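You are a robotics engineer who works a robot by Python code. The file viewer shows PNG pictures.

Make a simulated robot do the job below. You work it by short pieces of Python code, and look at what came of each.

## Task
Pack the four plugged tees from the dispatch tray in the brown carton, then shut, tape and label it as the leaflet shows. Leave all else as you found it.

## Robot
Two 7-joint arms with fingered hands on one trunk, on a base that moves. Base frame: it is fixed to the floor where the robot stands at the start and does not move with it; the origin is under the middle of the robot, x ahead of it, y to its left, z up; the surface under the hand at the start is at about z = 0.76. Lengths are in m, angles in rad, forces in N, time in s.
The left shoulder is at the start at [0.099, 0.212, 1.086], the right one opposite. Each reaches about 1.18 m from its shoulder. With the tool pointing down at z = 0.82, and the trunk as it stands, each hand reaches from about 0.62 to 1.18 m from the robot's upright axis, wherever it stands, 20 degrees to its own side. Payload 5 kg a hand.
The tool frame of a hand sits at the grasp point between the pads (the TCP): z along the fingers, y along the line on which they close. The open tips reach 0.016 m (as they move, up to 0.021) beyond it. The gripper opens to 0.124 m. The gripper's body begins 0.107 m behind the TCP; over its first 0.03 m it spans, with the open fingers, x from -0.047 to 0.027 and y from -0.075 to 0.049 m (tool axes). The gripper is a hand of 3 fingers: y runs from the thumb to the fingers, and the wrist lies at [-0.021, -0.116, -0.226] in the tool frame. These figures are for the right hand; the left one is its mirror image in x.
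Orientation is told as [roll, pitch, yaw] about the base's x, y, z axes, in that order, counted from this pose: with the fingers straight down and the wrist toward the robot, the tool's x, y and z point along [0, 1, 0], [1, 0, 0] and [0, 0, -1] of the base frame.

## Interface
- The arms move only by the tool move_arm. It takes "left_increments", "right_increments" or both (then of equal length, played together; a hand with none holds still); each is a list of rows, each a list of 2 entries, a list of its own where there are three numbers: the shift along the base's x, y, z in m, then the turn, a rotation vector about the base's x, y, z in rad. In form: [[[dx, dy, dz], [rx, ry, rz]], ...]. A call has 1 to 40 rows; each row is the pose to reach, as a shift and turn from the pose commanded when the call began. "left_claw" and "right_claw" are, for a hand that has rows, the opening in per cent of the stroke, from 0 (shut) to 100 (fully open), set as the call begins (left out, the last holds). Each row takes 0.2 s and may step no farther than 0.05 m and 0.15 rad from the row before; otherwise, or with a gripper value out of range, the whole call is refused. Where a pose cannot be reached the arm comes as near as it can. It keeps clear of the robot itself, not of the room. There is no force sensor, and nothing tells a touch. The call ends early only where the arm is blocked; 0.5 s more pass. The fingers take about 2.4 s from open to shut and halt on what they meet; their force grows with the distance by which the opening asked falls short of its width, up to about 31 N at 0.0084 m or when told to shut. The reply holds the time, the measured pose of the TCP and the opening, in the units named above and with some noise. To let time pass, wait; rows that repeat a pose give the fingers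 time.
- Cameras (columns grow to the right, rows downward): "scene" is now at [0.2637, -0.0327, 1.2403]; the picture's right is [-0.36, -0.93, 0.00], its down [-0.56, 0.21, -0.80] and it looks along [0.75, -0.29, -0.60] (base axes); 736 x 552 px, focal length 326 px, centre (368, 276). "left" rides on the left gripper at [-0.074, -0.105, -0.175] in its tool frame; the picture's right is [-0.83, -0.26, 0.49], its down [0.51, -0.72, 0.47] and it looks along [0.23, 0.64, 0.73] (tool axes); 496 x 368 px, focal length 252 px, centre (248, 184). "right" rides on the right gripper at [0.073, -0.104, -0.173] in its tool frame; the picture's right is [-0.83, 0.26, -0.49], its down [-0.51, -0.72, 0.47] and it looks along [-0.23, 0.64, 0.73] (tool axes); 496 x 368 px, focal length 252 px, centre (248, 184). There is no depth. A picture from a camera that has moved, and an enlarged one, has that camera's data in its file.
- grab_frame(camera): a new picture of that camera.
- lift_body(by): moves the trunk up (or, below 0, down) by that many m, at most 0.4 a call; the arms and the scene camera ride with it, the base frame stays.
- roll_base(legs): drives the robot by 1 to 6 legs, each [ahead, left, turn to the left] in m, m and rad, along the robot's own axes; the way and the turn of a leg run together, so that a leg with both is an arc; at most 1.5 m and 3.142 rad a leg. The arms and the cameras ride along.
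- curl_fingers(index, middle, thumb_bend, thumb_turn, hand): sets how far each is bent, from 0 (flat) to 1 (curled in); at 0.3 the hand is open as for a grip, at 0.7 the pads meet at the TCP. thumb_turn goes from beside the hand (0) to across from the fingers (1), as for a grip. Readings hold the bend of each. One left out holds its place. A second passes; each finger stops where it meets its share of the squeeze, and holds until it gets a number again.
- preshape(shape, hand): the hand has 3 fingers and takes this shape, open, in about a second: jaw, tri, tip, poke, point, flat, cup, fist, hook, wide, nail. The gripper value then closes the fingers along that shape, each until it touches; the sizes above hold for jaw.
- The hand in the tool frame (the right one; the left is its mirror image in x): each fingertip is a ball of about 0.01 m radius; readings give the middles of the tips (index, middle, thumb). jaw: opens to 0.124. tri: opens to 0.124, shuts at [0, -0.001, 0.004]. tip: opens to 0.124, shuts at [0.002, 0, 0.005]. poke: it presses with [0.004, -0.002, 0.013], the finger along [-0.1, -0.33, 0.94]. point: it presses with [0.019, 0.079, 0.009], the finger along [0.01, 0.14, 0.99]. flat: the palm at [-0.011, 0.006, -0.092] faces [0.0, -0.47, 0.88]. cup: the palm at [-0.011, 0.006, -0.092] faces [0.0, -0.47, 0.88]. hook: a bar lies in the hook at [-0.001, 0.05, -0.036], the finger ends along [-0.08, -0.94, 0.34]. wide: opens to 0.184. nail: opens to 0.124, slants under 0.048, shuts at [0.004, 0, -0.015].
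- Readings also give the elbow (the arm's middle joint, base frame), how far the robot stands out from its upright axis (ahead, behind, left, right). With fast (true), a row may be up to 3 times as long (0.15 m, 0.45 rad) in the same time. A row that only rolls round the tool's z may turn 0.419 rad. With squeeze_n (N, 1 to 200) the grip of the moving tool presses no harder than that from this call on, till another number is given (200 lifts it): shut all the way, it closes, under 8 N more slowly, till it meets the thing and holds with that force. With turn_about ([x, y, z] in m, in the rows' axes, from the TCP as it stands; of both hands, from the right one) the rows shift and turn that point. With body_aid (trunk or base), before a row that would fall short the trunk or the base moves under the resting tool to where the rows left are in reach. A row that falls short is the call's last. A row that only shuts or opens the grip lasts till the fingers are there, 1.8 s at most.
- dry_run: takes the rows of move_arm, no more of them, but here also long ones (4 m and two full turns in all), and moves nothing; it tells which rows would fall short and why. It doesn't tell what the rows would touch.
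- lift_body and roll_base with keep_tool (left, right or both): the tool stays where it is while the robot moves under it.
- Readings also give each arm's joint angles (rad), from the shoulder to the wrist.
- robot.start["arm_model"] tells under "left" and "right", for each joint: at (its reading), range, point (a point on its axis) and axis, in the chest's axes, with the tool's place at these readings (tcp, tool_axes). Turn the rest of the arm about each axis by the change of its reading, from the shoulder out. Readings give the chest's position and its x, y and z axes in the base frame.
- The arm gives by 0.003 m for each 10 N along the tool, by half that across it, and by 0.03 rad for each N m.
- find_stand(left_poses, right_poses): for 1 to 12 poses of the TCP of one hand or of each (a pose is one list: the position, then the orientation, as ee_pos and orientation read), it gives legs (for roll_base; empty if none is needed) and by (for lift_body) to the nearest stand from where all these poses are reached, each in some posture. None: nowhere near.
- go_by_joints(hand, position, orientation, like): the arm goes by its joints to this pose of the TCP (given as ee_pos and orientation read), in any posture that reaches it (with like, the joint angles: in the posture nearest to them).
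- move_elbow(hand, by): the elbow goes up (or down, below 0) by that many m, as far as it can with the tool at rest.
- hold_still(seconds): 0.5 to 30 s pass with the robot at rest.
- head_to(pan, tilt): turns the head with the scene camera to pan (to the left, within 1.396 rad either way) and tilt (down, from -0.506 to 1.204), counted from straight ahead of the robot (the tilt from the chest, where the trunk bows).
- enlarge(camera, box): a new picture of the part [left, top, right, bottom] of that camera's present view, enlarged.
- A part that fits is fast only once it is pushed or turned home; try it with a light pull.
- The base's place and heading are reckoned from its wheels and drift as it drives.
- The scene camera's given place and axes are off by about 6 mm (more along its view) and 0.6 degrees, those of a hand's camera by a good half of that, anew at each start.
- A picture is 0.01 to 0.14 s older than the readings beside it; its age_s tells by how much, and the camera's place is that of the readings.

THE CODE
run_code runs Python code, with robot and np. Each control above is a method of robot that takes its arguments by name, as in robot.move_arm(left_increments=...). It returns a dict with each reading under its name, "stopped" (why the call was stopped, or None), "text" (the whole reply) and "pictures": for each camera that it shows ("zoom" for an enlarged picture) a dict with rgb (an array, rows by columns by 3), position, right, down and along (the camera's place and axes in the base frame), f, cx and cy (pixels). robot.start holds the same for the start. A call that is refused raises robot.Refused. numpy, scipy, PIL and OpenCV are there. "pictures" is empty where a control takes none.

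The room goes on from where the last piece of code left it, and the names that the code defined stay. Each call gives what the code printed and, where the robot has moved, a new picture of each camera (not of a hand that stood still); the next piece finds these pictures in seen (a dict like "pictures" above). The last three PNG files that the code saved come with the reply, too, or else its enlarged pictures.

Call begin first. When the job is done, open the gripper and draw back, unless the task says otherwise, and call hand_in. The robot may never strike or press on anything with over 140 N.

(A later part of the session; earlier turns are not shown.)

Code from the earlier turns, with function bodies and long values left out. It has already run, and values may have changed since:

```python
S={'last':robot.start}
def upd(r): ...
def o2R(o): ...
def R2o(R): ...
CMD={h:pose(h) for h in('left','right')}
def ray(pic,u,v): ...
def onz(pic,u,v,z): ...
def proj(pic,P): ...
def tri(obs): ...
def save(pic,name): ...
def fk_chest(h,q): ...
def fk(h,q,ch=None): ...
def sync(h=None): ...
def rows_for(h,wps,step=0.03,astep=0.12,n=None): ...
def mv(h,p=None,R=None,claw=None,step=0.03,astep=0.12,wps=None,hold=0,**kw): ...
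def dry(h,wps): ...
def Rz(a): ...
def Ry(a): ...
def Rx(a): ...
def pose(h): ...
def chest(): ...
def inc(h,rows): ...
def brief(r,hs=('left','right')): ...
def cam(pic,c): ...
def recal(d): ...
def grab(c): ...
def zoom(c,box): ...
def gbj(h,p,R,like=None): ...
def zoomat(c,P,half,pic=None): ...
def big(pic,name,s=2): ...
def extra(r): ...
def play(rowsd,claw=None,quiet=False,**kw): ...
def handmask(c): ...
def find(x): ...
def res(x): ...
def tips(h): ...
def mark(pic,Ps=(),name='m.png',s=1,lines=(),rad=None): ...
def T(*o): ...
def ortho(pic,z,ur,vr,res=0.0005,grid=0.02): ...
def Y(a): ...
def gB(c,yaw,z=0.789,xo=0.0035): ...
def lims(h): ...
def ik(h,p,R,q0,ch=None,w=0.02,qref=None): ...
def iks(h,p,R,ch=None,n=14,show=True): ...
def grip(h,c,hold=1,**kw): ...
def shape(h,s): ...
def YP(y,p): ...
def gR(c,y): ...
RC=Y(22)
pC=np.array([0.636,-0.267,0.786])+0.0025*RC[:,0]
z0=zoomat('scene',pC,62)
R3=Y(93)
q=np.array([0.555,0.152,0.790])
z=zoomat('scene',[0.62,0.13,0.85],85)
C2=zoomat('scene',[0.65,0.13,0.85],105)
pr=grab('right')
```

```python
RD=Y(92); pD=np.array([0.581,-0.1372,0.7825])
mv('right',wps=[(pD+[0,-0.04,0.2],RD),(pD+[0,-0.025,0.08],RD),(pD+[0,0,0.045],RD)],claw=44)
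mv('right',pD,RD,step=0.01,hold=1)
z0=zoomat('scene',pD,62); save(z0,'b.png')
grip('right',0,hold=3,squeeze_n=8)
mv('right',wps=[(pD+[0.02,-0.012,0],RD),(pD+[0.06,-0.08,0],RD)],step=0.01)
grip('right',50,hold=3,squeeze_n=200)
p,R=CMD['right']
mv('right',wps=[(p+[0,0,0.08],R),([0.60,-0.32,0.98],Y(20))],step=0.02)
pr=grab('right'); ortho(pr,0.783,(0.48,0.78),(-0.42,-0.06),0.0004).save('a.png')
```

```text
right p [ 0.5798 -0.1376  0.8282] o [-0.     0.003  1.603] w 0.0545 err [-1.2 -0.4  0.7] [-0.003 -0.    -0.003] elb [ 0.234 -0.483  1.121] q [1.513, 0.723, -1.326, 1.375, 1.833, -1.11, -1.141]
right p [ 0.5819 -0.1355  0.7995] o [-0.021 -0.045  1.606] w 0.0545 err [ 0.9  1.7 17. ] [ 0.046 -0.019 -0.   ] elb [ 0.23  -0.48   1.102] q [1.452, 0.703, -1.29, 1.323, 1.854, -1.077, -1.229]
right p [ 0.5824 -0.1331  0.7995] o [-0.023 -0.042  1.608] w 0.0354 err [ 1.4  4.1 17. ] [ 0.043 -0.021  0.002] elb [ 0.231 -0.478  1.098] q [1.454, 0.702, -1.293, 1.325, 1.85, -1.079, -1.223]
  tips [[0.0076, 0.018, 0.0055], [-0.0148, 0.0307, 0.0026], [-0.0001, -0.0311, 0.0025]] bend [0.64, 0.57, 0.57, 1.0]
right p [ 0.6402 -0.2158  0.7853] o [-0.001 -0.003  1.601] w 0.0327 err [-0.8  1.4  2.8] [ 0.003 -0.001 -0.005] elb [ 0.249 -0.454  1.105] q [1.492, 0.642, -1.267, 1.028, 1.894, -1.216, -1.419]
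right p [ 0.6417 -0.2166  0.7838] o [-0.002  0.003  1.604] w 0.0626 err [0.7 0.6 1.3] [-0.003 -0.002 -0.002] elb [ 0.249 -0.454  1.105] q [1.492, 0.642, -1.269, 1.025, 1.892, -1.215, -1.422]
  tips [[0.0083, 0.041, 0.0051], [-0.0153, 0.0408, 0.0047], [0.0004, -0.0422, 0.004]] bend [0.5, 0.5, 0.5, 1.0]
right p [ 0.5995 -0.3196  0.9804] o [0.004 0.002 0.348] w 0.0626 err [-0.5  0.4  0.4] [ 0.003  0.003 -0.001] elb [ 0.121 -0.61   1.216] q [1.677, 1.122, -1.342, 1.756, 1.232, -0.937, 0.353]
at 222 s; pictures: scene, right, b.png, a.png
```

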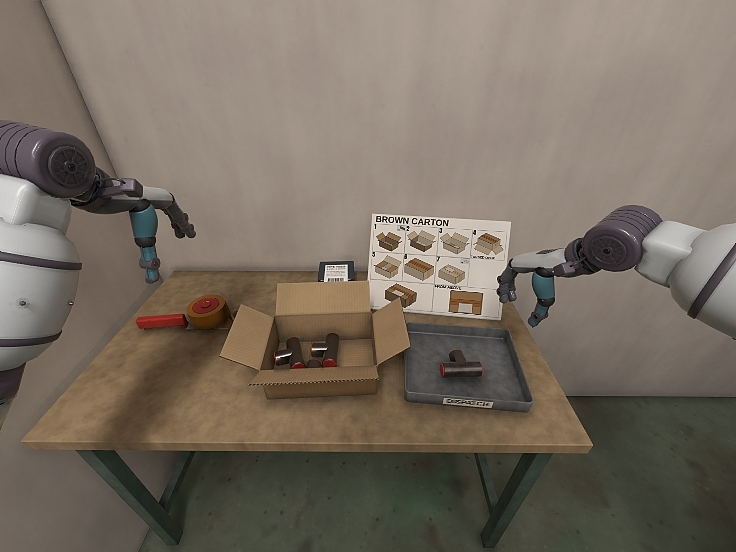

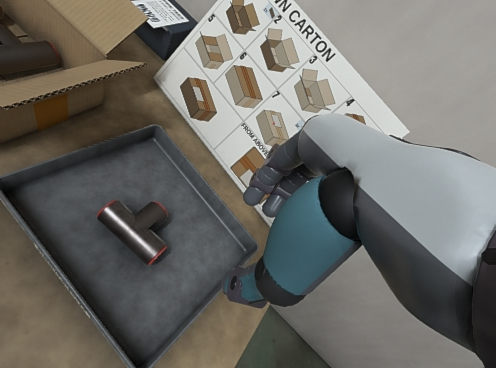

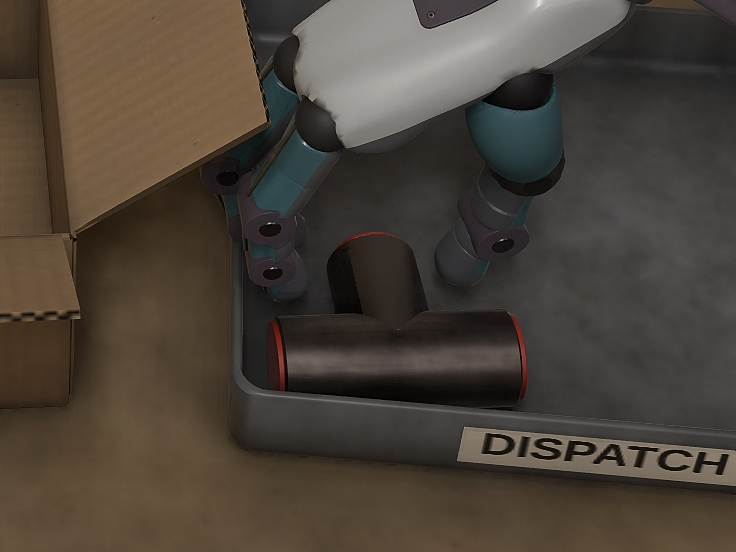

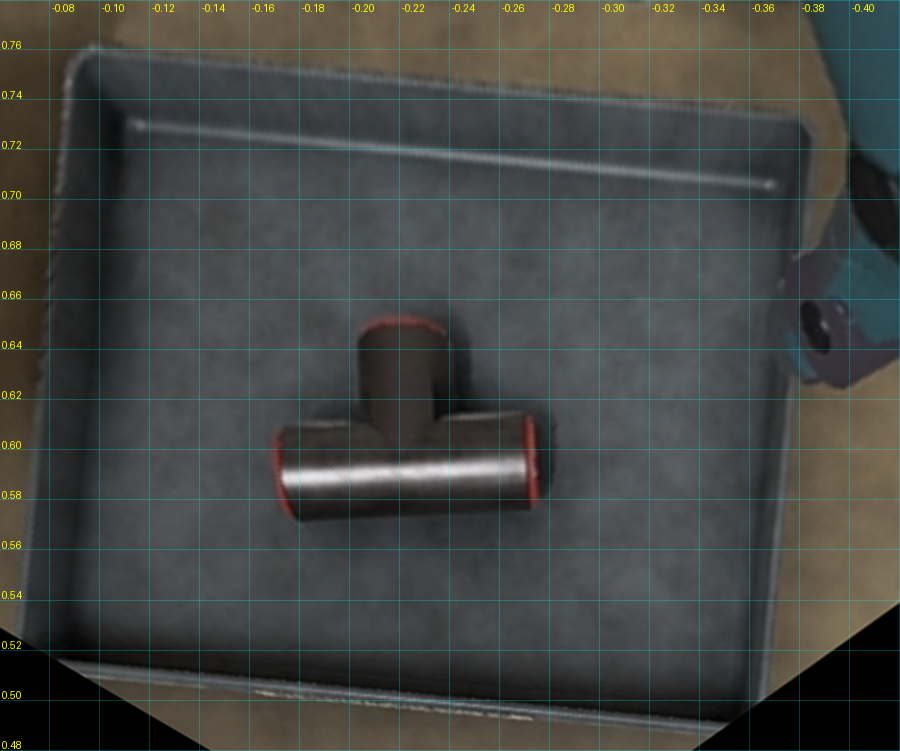

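```python
pD,_=gB((0.593,-0.2232),2.5,z=0.7865); RD=YP(2.5,7)
mv('right',wps=[(pD+[0,0,0.14],RD),(pD+[0,0,0.045],RD)],claw=72)
mv('right',pD,RD,step=0.01,hold=1)
grip('right',0,hold=3)
mv('right',pD+[0,0,0.04],RD,step=0.01)
z=zoomat('scene',pD+[0,0,0.04],62); save(z,'a.png')
```

```text
right p [ 0.6106 -0.2174  0.8311] o [0.    0.125 0.044] w 0.0892 err [ 2.3  1.6 -0.4] [-0.     0.003  0.   ] elb [ 0.202 -0.532  1.153] q [1.555, 0.86, -1.443, 1.658, 0.873, -1.052, 0.913]
right p [ 0.6089 -0.2202  0.7875] o [0.    0.125 0.044] w 0.0892 err [ 0.5 -1.1  1. ] [-0.     0.003  0.   ] elb [ 0.2   -0.527  1.135] q [1.515, 0.841, -1.468, 1.613, 0.833, -0.993, 0.927]
right p [ 0.6088 -0.2192  0.7867] o [0.    0.123 0.042] w 0.0618 err [ 0.5 -0.1  0.2] [-0.     0.001 -0.002] elb [ 0.198 -0.529  1.135] q [1.513, 0.841, -1.468, 1.613, 0.829, -0.991, 0.93]
  tips [[0.0092, 0.0425, 0.0053], [-0.0149, 0.0427, 0.0056], [0.0, -0.0423, 0.0027]] bend [0.49, 0.48, 0.53, 1.0]
right p [ 0.6083 -0.2188  0.8281] o [0.    0.123 0.044] w 0.0615 err [-0.   0.3  1.6] [-0.     0.001  0.   ] elb [ 0.2   -0.534  1.146] q [1.546, 0.86, -1.438, 1.658, 0.866, -1.051, 0.913]
at 229 s; pictures: scene, right, a.png
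```

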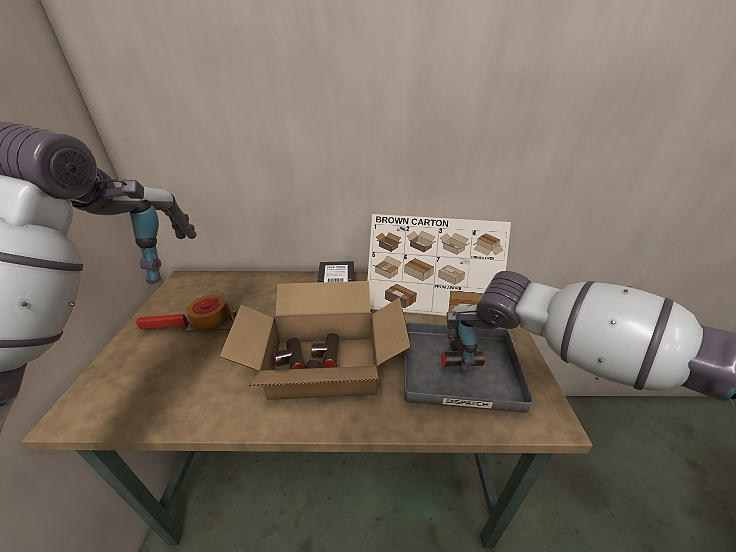

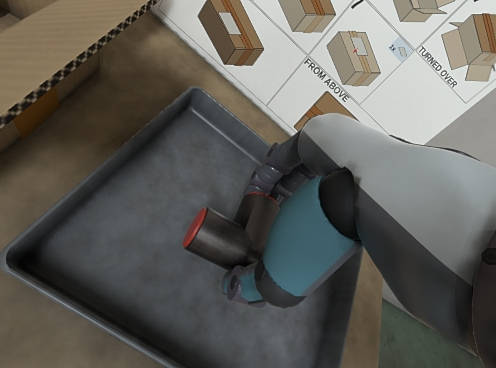

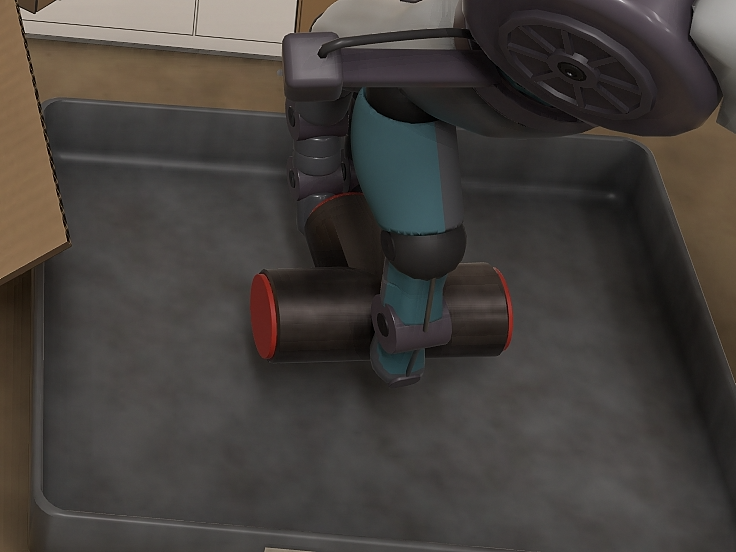

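```python
R3=YP(3.2,7); q=np.array([0.6025,0.0535,0.790])
mv('right',wps=[(pD+[0,0,0.19],RD),([0.615,0.07,0.975],R3),([0.612,0.067,0.86],R3),(q+[0.002,0.002,0.042],R3)],step=0.022,astep=0.08)
z=zoomat('scene',[0.62,0.09,0.85],75); save(z,'a.png')
pl=grab('left')
```

```text
right p [0.6051 0.0561 0.8308] o [-0.001  0.126  0.05 ] w 0.0613 err [ 0.6  0.6 -1.2] [-0.001  0.004 -0.006] elb [ 0.312 -0.354  1.122] q [1.607, 0.421, -1.508, 1.559, 0.752, -1.264, 1.201]
at 235 s; pictures: scene, right, a.png
```

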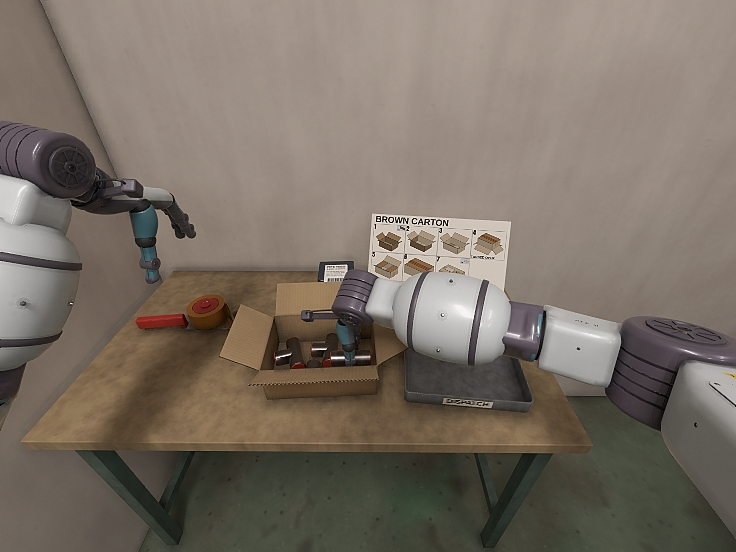

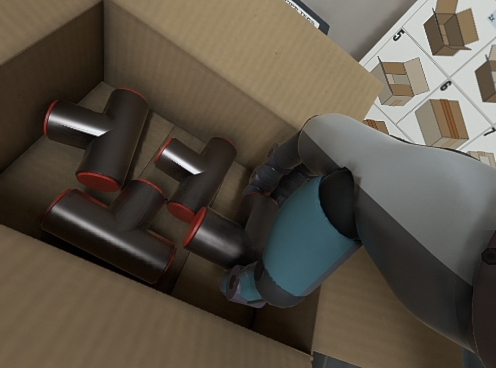

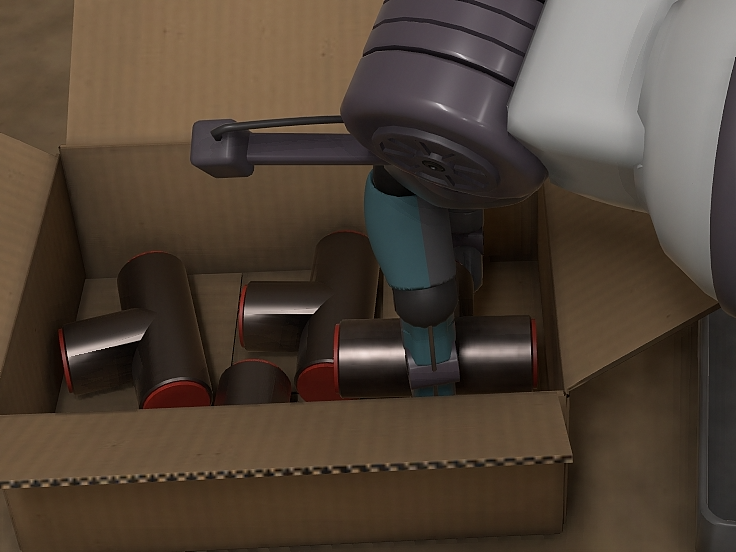

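```python
print(onz(z,337,358,0.828),onz(z,535,352,0.828),'FR',onz(z,564,393,0.862))
mv('right',q+[0,-0.001,0.02],R3,step=0.007)
mv('right',q+[0,-0.001,0.008],R3,step=0.006)
e=pose('right')[0]-CMD['right'][0]
if e[2]<0.004:
    mv('right',q+[0,-0.001,0.0],R3,step=0.005)
```

```text
[0.5869 0.104  0.828 ] [0.5914 0.0057 0.828 ] FR [ 0.5371 -0.0074  0.862 ]
right p [0.6039 0.0528 0.81  ] o [-0.002  0.128  0.05 ] w 0.0612 err [1.4 0.3 0. ] [-0.002  0.006 -0.006] elb [ 0.307 -0.36   1.114] q [1.587, 0.421, -1.524, 1.545, 0.735, -1.236, 1.206]
right p [0.6023 0.0528 0.7993] o [-0.001  0.128  0.05 ] w 0.0612 err [-0.2  0.3  1.3] [-0.001  0.006 -0.006] elb [ 0.304 -0.355  1.108] q [1.571, 0.417, -1.525, 1.531, 0.719, -1.222, 1.206]
right p [0.6033 0.0524 0.7923] o [-0.002  0.128  0.05 ] w 0.0612 err [ 0.8 -0.1  2.3] [-0.002  0.006 -0.006] elb [ 0.304 -0.353  1.109] q [1.573, 0.412, -1.539, 1.52, 0.717, -1.21, 1.213]
at 238 s; pictures: scene, right
```

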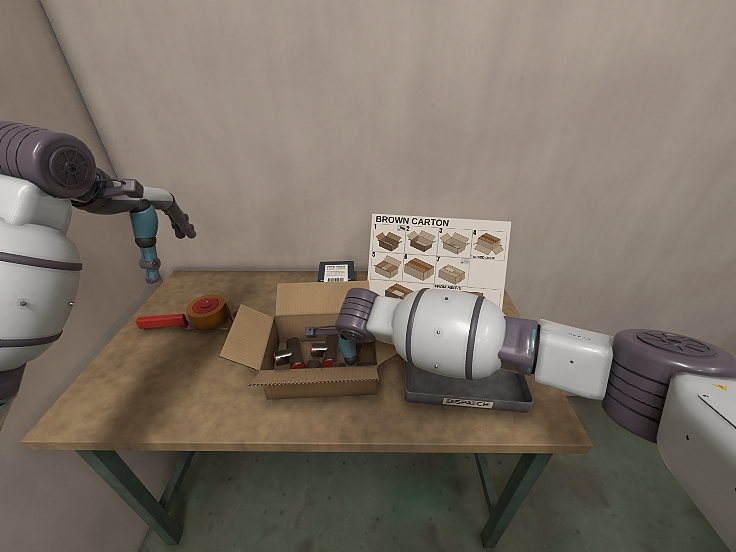

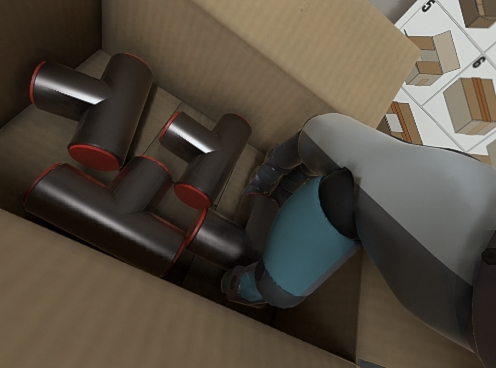

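```python
grip('right',60,hold=3)
mv('right',wps=[(q+[0.002,0.002,0.05],R3),([0.615,0.06,0.98],R3),([0.62,-0.02,1.03],Y(10))],step=0.02)
pr=grab('right'); big(pr,'b.png',2)
mv('right',[0.60,-0.25,1.03],Y(30))
C2=zoomat('scene',[0.65,0.13,0.85],105); save(C2,'a.png')
```

```text
right p [0.6026 0.0537 0.7914] o [-0.001  0.128  0.05 ] w 0.0752 err [0.1 1.2 1.4] [-0.001  0.006 -0.006] elb [ 0.303 -0.352  1.106] q [1.571, 0.412, -1.538, 1.52, 0.717, -1.21, 1.213]
  tips [[0.0081, 0.0469, 0.0053], [-0.0156, 0.047, 0.0051], [0.0, -0.049, 0.0035]] bend [0.46, 0.46, 0.46, 0.99]
right p [ 0.6186 -0.0187  1.0324] o [0.    0.002 0.172] w 0.0751 err [-1.4  1.3  2.4] [-0.     0.002 -0.003] elb [ 0.29  -0.446  1.217] q [1.791, 0.623, -1.388, 1.77, 0.906, -1.309, 1.011]
right p [ 0.5997 -0.2478  1.0324] o [-0.003  0.002  0.521] w 0.0751 err [-0.3  2.2  2.4] [-0.004  0.    -0.003] elb [ 0.157 -0.592  1.23 ] q [1.742, 1.04, -1.323, 1.778, 1.318, -1.012, 0.244]
at 245 s; pictures: scene, right, b.png, a.png
```

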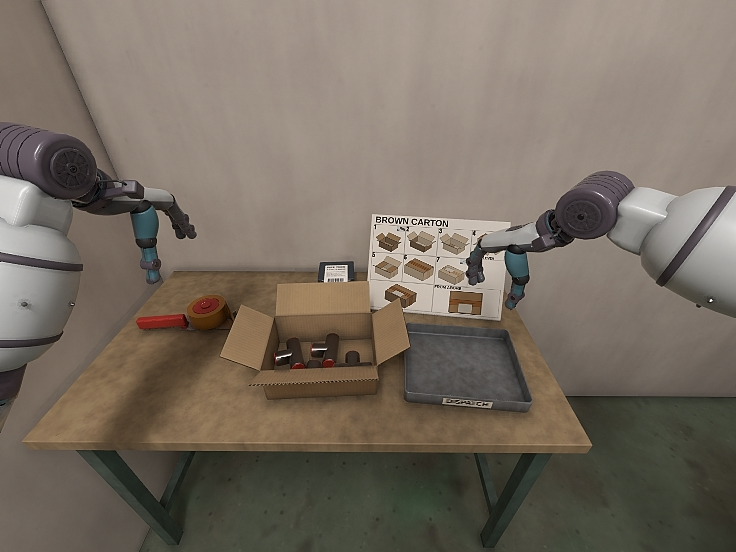

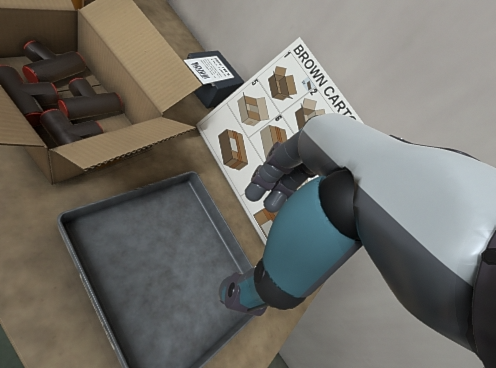

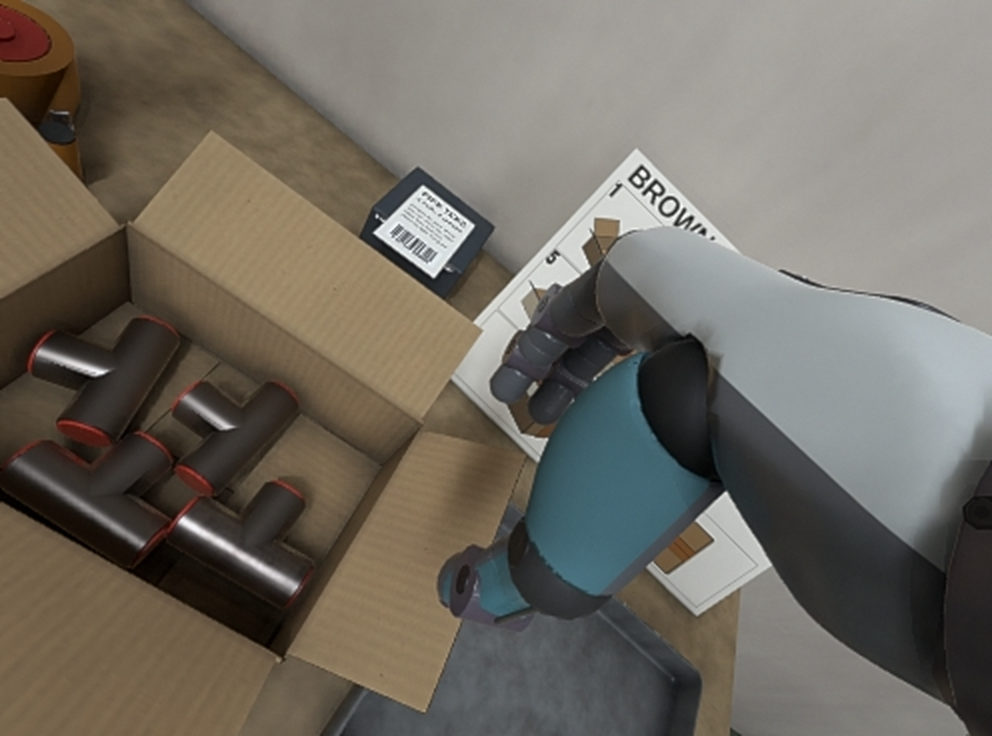

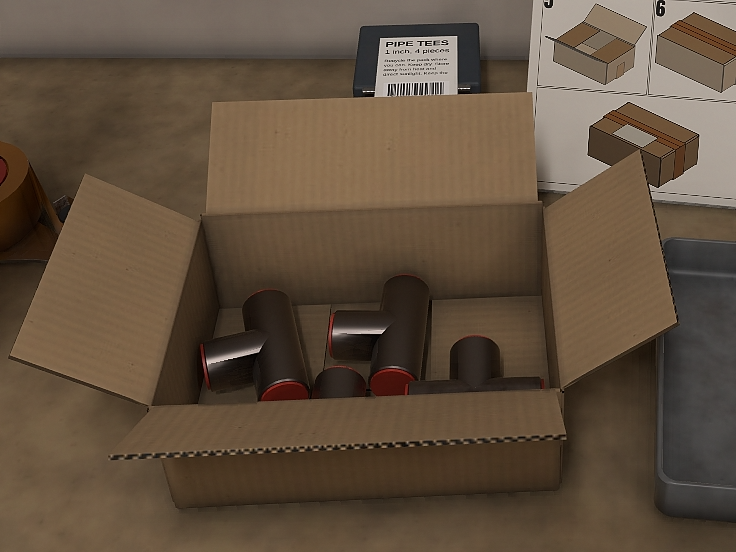

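```python
def setbox(cs):
    global BC,BY,BR_
    cs=np.array(cs); BC=cs.mean(0); BC[2]=0
    d=(cs[0]-cs[1])+(cs[3]-cs[2]); BY=np.arctan2(-d[0],d[1]); BR_=Rz(BY)
    print('centre',BC,'yaw',np.degrees(BY),'L',np.linalg.norm(d)/2,'W',np.linalg.norm((cs[0]-cs[3])+(cs[1]-cs[2]))/2)
def Bx(a,b,z): return BC+BR_@np.array([a,b,z])
def toB(P): return BR_.T@(np.array(P)-BC)
setbox([onz(C2,*x,0.862) for x in[(201,215),(541,201),(563,389),(147,405)]])
RF=BR_@Y(0); HB=0.131; HZ=0.86
def sR(s,h,a=0.0): return Bx(a,-HB-s,HZ+h)
mv('right',wps=[(sR(0.125,0.14),RF),(sR(0.12,0.04),RF)],claw=0,hold=3)
mv('right',wps=[(sR(0.06,0.04),RF),(sR(0.02,0.055),RF)],step=0.01)
z=zoomat('scene',[0.65,0.10,0.87],105); save(z,'a.png')
```

```text
centre [0.6218 0.1293 0.    ] yaw 3.5819698589071485 L 0.26275040726864757 W 0.1827043261703016
right p [ 0.637  -0.1204  0.9024] o [-0.005  0.005  0.066] w 0.0 err [-0.6  0.8  2.4] [-0.005  0.005  0.003] elb [ 0.247 -0.492  1.162] q [1.641, 0.74, -1.435, 1.709, 0.771, -1.147, 1.038]
right p [ 0.6322 -0.0204  0.9149] o [-0.002  0.005  0.059] w 0.0 err [ 0.9  1.1 -0.1] [-0.002  0.005 -0.004] elb [ 0.289 -0.428  1.157] q [1.658, 0.579, -1.44, 1.689, 0.728, -1.253, 1.14]
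at 251 s; pictures: scene, right, a.png
```

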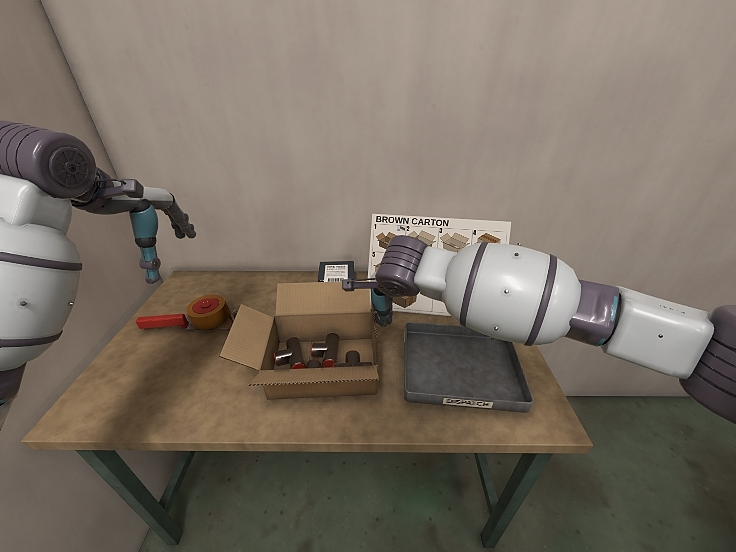

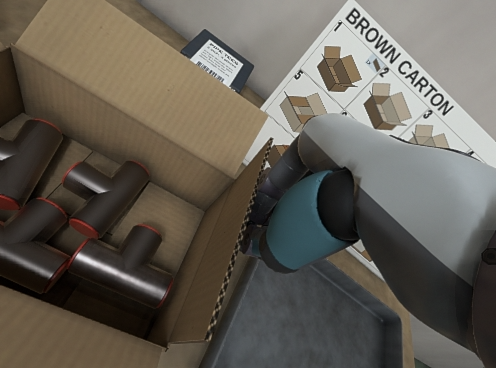

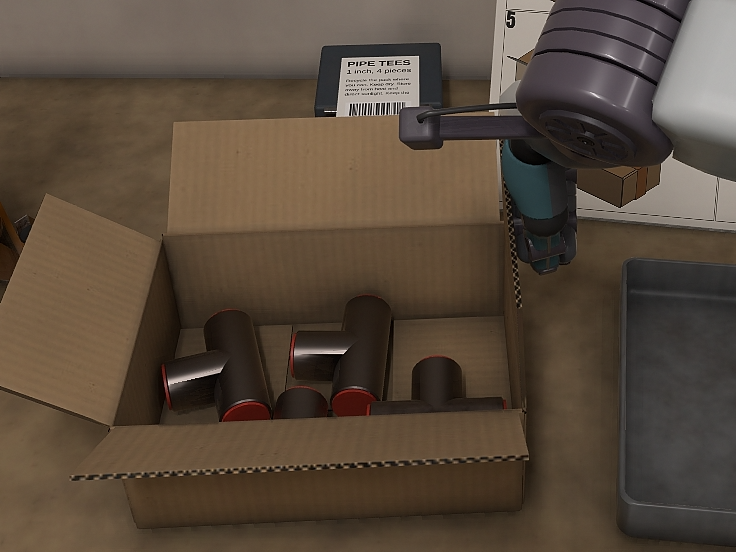

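```python
mv('right',wps=[(sR(-0.02,0.06),RF),(sR(-0.055,0.05),RF),(sR(-0.072,0.025),RF),(sR(-0.072,0.0),RF),(sR(-0.068,-0.012),RF)],step=0.008,hold=5)
z=zoomat('scene',[0.65,0.10,0.87],105); save(z,'a.png')
mv('right',wps=[(sR(-0.07,0.03),RF),(sR(-0.05,0.09),RF),(sR(0.0,0.14),RF)],step=0.015)
z=zoomat('scene',[0.65,0.10,0.87],105); save(z,'b.png')
```

```text
right p [0.6263 0.0664 0.8511] o [-0.004  0.003  0.061] w 0.0 err [0.5 0.  3.1] [-0.004  0.003 -0.002] elb [ 0.309 -0.351  1.12 ] q [1.595, 0.408, -1.489, 1.571, 0.621, -1.246, 1.23]
right p [ 0.6301 -0.0004  1.0008] o [-0.002  0.003  0.061] w 0.0 err [0.1 1.  0.8] [-0.002  0.003 -0.002] elb [ 0.305 -0.415  1.198] q [1.758, 0.557, -1.395, 1.723, 0.822, -1.365, 1.126]
at 260 s; pictures: scene, right, a.png, b.png
```

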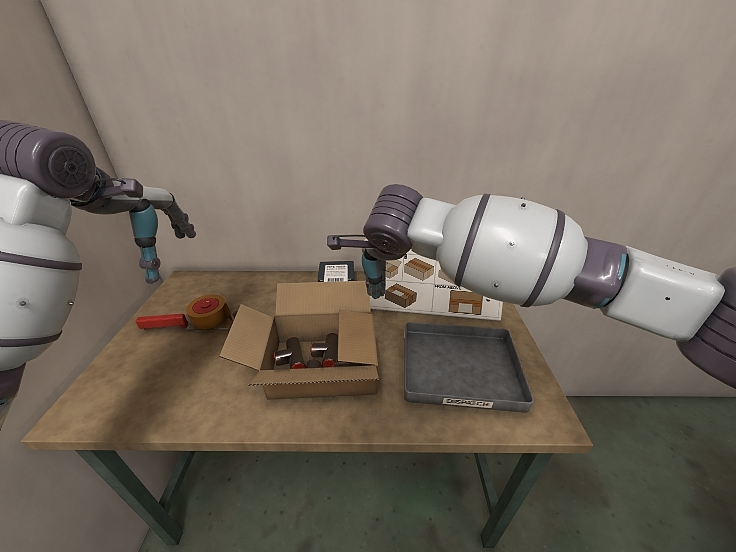

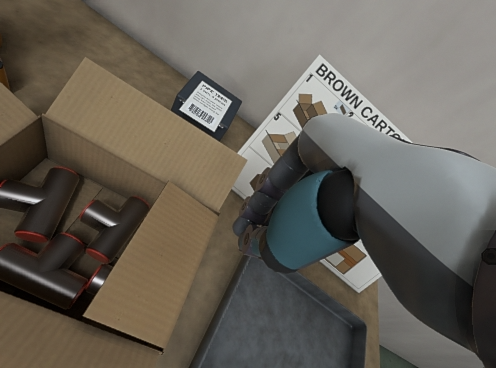

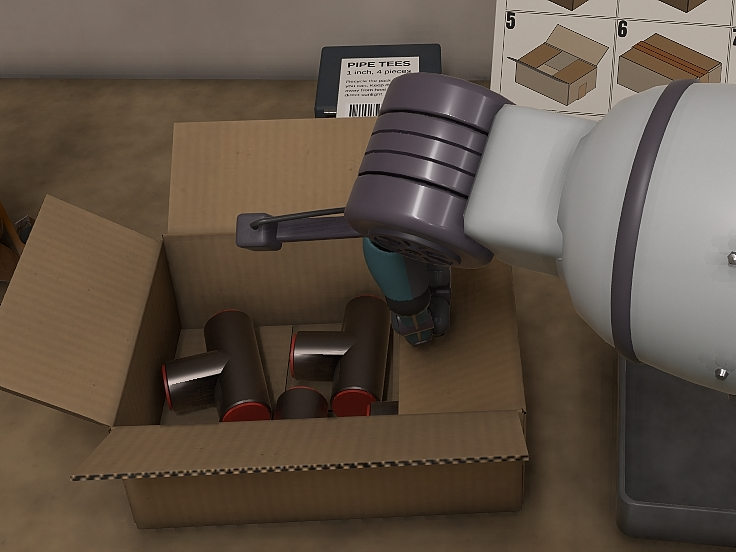

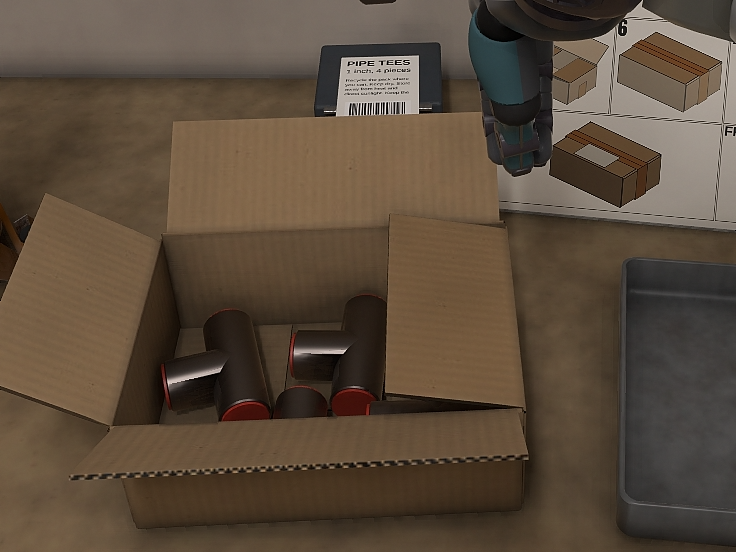

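```python
mv('right',[0.55,-0.25,1.05],Y(20),quiet=True)
def sL(s,h,a=0.0): return Bx(a,HB+s,HZ+h)
w=[(sL(0.125,0.14),RF),(sL(0.12,0.04),RF),(sL(0.06,0.04),RF),(sL(0.02,0.055),RF),(sL(-0.02,0.06),RF),(sL(-0.055,0.05),RF),(sL(-0.072,0.025),RF),(sL(-0.072,0.0),RF),(sL(-0.068,-0.013),RF)]
print(dry('left',w))
mv('left',wps=w[:2],claw=0,hold=4)
if S['ok']: mv('left',wps=w[2:],step=0.009,hold=5)
if S['ok']: mv('left',wps=[(sL(-0.07,0.03),RF),(sL(-0.05,0.09),RF),(sL(0.05,0.15),RF)],step=0.015)
z=zoomat('scene',[0.65,0.13,0.87],105); save(z,'b.png')
```

```text
every row is in reach
left fingertips at the last pose, as now bent (base frame): [[0.715, 0.003, 0.844], [0.721, 0.028, 0.843], [0.577, 0.04, 0.846]]
left p [0.6068 0.3783 0.9004] o [-0.003 -0.002  0.064] w 0.043 err [ 0.7 -1.5  0.4] [-0.003 -0.002  0.001] elb [0.098 0.476 0.934] q [0.876, 0.555, -0.173, 1.738, 0.476, -1.463, 0.286]
left p [0.6192 0.1912 0.8487] o [-0.001 -0.002  0.063] w 0.0 err [ 1.3 -1.   1.7] [-0.001 -0.002  0.   ] elb [0.13  0.372 0.901] q [0.906, 0.333, -0.391, 1.724, 0.22, -1.473, 0.466]
left p [0.6119 0.309  1.0121] o [-0.002 -0.001  0.064] w 0.0 err [ 1.4 -0.9  2.1] [-0.002 -0.001  0.001] elb [0.167 0.437 0.964] q [1.049, 0.471, -0.218, 1.82, 0.433, -1.705, 0.349]
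at 277 s; pictures: scene, right, left, b.png
```

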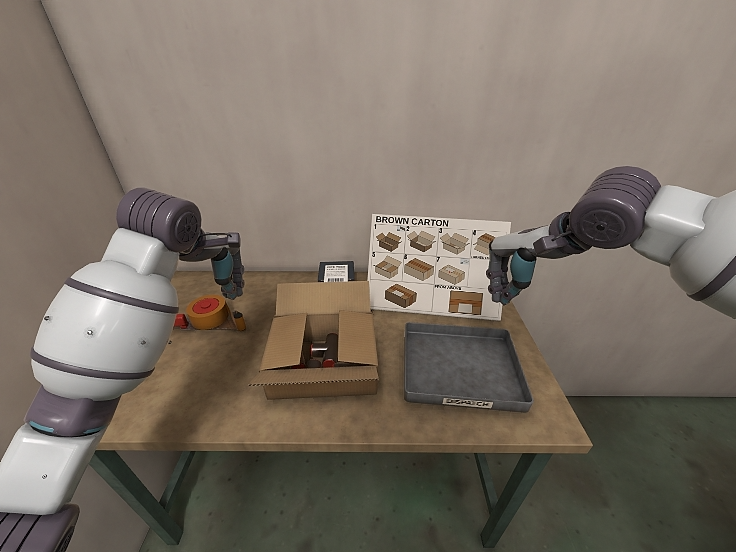

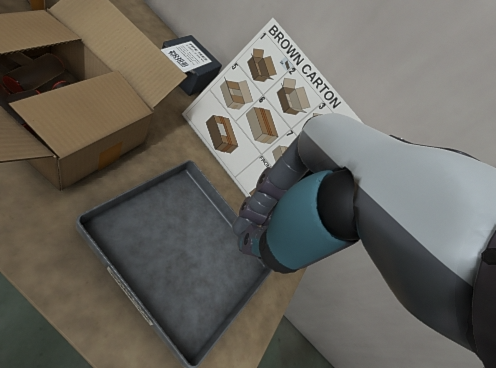

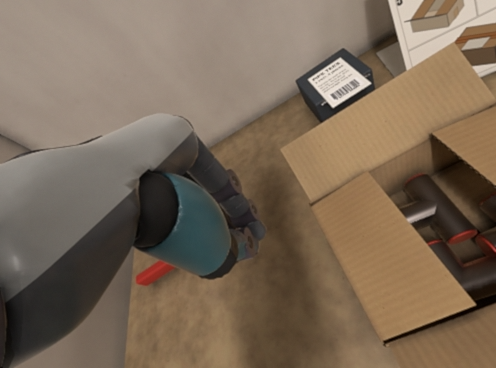

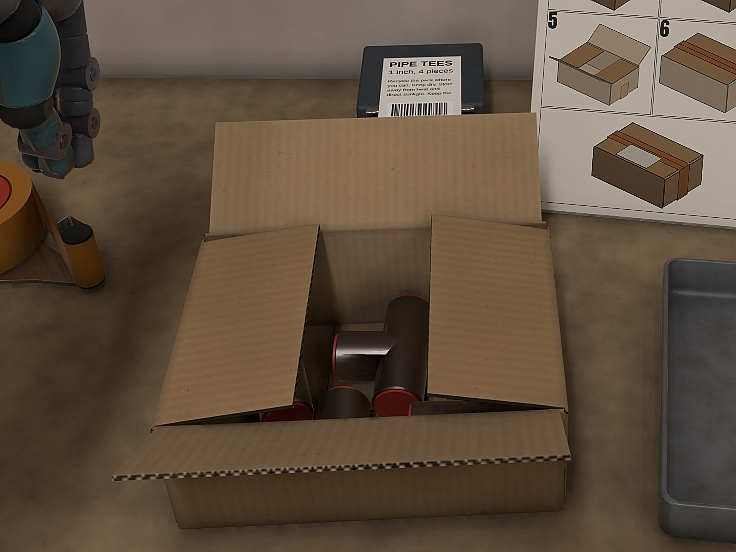

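```python
mv('left',[0.60,0.48,1.08],Y(0),quiet=True)
HA=0.091
def fP(a,h,b=0.0): return Bx(a-0.050,b,HZ+h+0.005)   # finger-tip centres at (a,h), claw 65
w=[(fP(0.195,0.15),RF),(fP(0.192,0.04),RF),(fP(0.15,0.045),RF),(fP(0.11,0.062),RF),(fP(0.07,0.064),RF),(fP(0.04,0.05),RF),(fP(0.028,0.03),RF),(fP(0.028,0.019),RF)]
print(dry('right',w))
mv('right',wps=[([0.70,0.0,1.04],RF)]+w[:2],claw=65,hold=1)
if S['ok']: mv('right',wps=w[2:4],step=0.009)
z=zoomat('scene',[0.65,0.13,0.87],105); save(z,'b.png')
```

```text
every row is in reach
right fingertips at the last pose, as now bent (base frame): [[0.619, -0.023, 0.88], [0.612, -0.045, 0.882], [0.608, -0.03, 0.883]]
right p [0.7644 0.1398 0.9055] o [-0.     0.003  0.065] w 0.0808 err [0.9 1.7 0.5] [-0.     0.003  0.002] elb [ 0.35  -0.21   1.165] q [1.717, 0.113, -1.449, 1.014, 0.785, -1.11, 0.977]
right p [0.6827 0.133  0.9279] o [-0.002  0.005  0.062] w 0.0811 err [ 0.9 -0.1  0.9] [-0.002  0.005 -0.001] elb [ 0.346 -0.277  1.167] q [1.716, 0.25, -1.468, 1.368, 0.742, -1.26, 1.15]
at 285 s; pictures: scene, right, left, b.png
```

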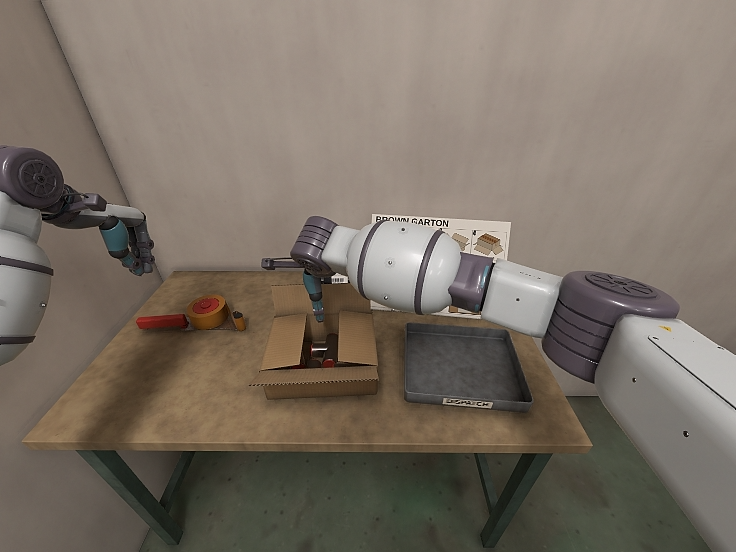

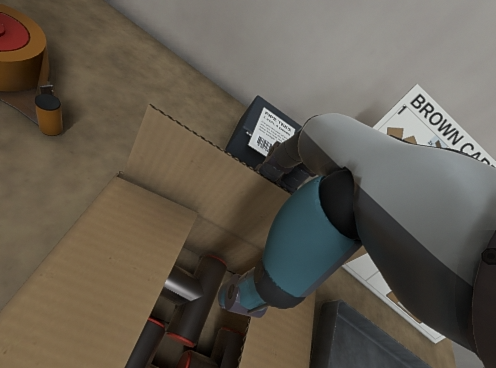

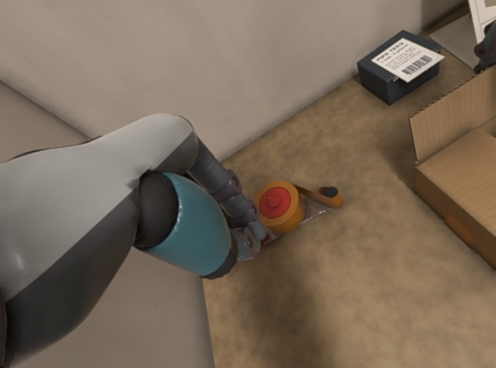

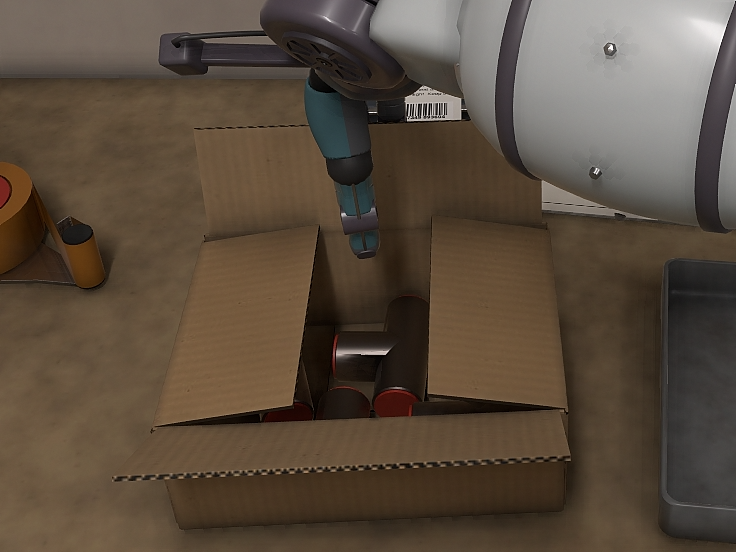

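```python
mv('right',wps=w[4:5],step=0.008)
z=zoomat('scene',[0.65,0.13,0.87],105); save(z,'a.png')
```

```text
right p [0.6451 0.1311 0.9292] o [-0.001 -0.001  0.063] w 0.0837 err [3.3 0.6 0.2] [-0.001 -0.001  0.   ] elb [ 0.339 -0.299  1.165] q [1.709, 0.293, -1.477, 1.501, 0.717, -1.318, 1.223]
at 287 s; pictures: scene, right, a.png
```

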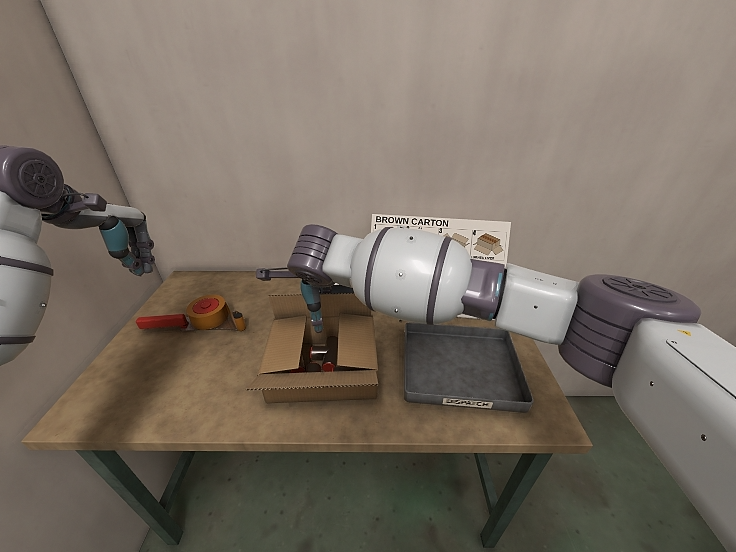

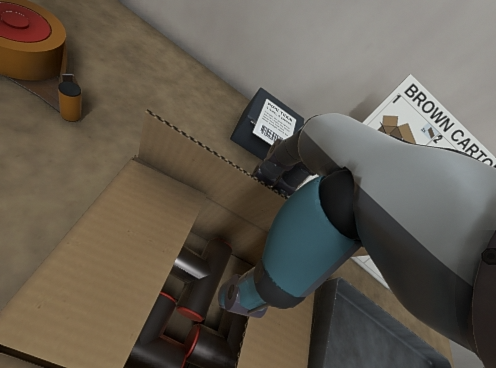

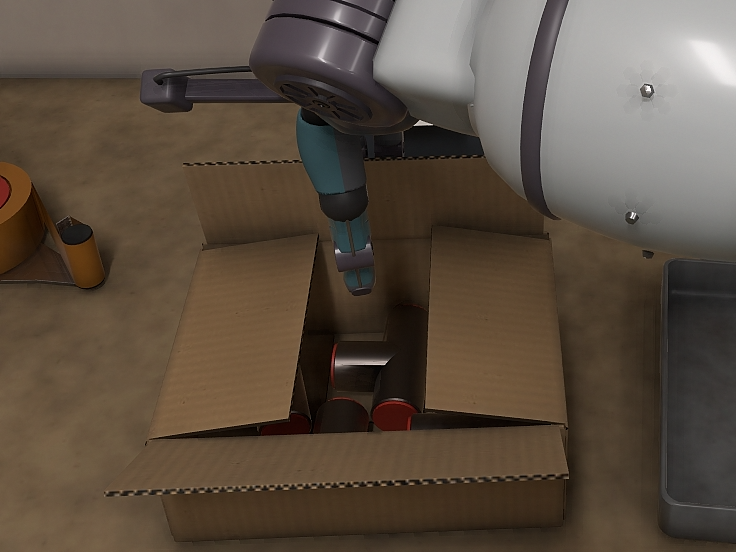

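```python
mv('right',wps=[(fP(0.13,0.064),RF),(fP(0.13,0.15),RF),([0.58,-0.12,1.05],Y(70))],step=0.02)
C2=zoomat('scene',[0.65,0.13,0.85],105); save(C2,'a.png')
PR=grab('right'); big(PR,'b.png',2)
```

```text
right p [ 0.578  -0.1205  1.0503] o [0.002 0.001 1.219] w 0.0822 err [-2.  -0.5  0.3] [-0.     0.002 -0.003] elb [ 0.231 -0.527  1.208] q [1.735, 0.831, -1.243, 1.662, 1.693, -1.145, -0.452]
at 293 s; pictures: scene, right, a.png, b.png
```

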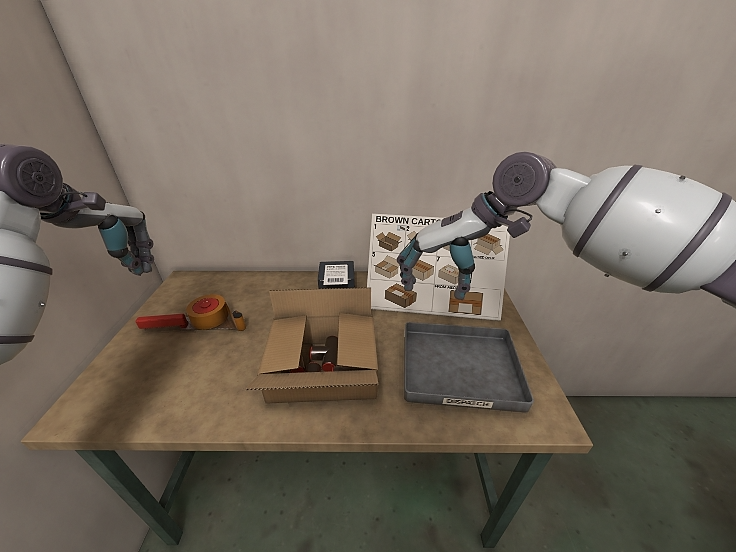

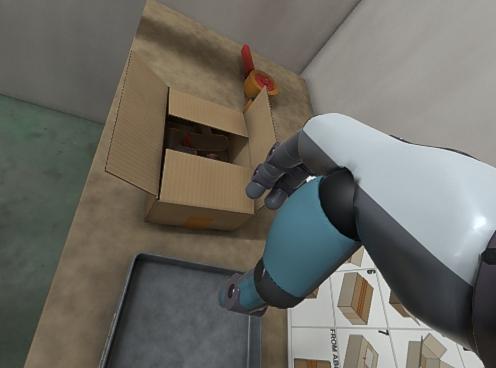

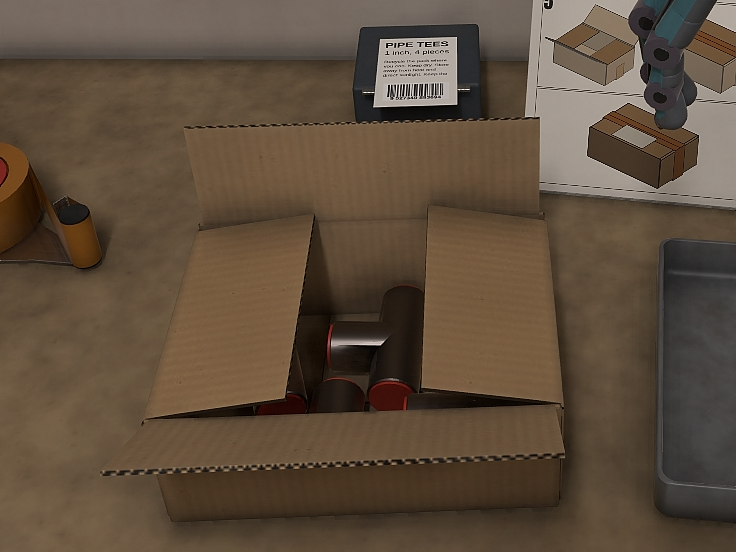

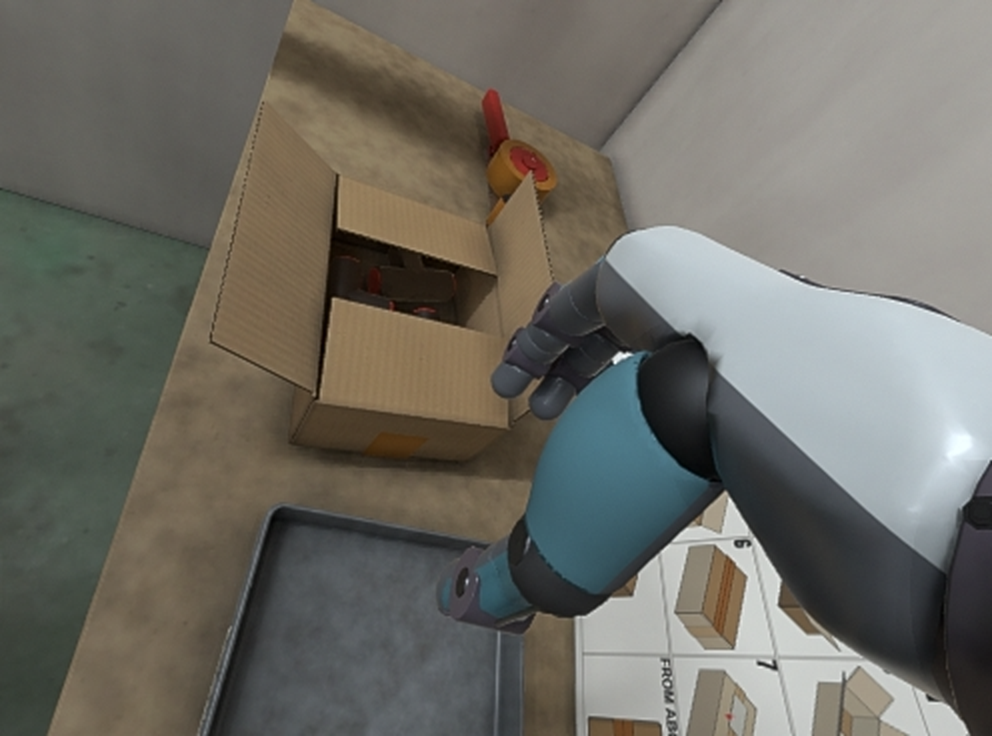

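```python
print('Rtip',T((C2,1,420,388),(PR,2,332,298)),'Ltip',T((C2,1,285,399),(PR,2,336,229)),'FR',T((C2,1,562,404),(PR,2,315,396)),'backflap',T((C2,1,184,127),(PR,2,531,174)))
setbox([onz(C2,*x,0.862) for x in[(198,226),(545,213),(563,405),(142,421)]])
R9=BR_@Y(90)
mv('right',wps=[(Bx(-0.01,0,1.0),R9),(Bx(-0.01,0,0.90),R9)],claw=100)
for zz in(0.86,0.848,0.842,0.837):
    mv('right',Bx(-0.01,0,zz),R9,step=0.008,hold=1)
print(S['last']['right_fingertips'])
z=zoomat('scene',[0.65,0.13,0.87],105); save(z,'a.png')
```

```text
Rtip (array([0.5237, 0.0805, 0.8788]), [0.9, 0.3]) Ltip (array([0.5185, 0.1648, 0.8738]), [1.1, 0.4]) FR (array([ 0.5238, -0.0079,  0.8657]), [1.0, 0.4]) backflap (array([0.6958, 0.2602, 0.9514]), [2.1, 0.7])
centre [0.6094 0.1279 0.    ] yaw 3.3562219497336447 L 0.2638615978286522 W 0.18254906689889197
right p [0.5986 0.1287 0.9025] o [-0.001  0.007  1.629] w 0.1161 err [-0.8  1.4  2.5] [-0.007 -0.001 -0.   ] elb [ 0.33  -0.31   1.135] q [1.628, 0.319, -1.33, 1.258, 1.676, -1.121, -0.827]
right p [0.5994 0.1289 0.8645] o [-0.001  0.005  1.628] w 0.1166 err [-0.1  1.6  4.5] [-0.005 -0.001 -0.001] elb [ 0.323 -0.307  1.117] q [1.59, 0.307, -1.347, 1.218, 1.669, -1.084, -0.871]
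right p [0.6003 0.1279 0.8519] o [-0.002  0.007  1.631] w 0.1095 err [0.8 0.6 3.9] [-0.007 -0.002  0.002] elb [ 0.321 -0.303  1.113] q [1.578, 0.3, -1.347, 1.201, 1.663, -1.079, -0.888]
right p [0.5996 0.1286 0.8448] o [-0.002  0.007  1.631] w 0.1111 err [0.1 1.2 2.8] [-0.007 -0.002  0.002] elb [ 0.32  -0.302  1.107] q [1.569, 0.295, -1.346, 1.194, 1.662, -1.075, -0.895]
right p [0.6002 0.1282 0.8403] o [-0.001  0.005  1.629] w 0.1099 err [0.8 0.9 3.3] [-0.005 -0.001 -0.   ] elb [ 0.315 -0.301  1.105] q [1.564, 0.295, -1.346, 1.19, 1.66, -1.072, -0.901]
[[0.0083, 0.072, 0.004], [-0.0159, 0.0713, 0.0052], [0.001, -0.067, 0.0023]]
at 301 s; pictures: scene, right, a.png
```

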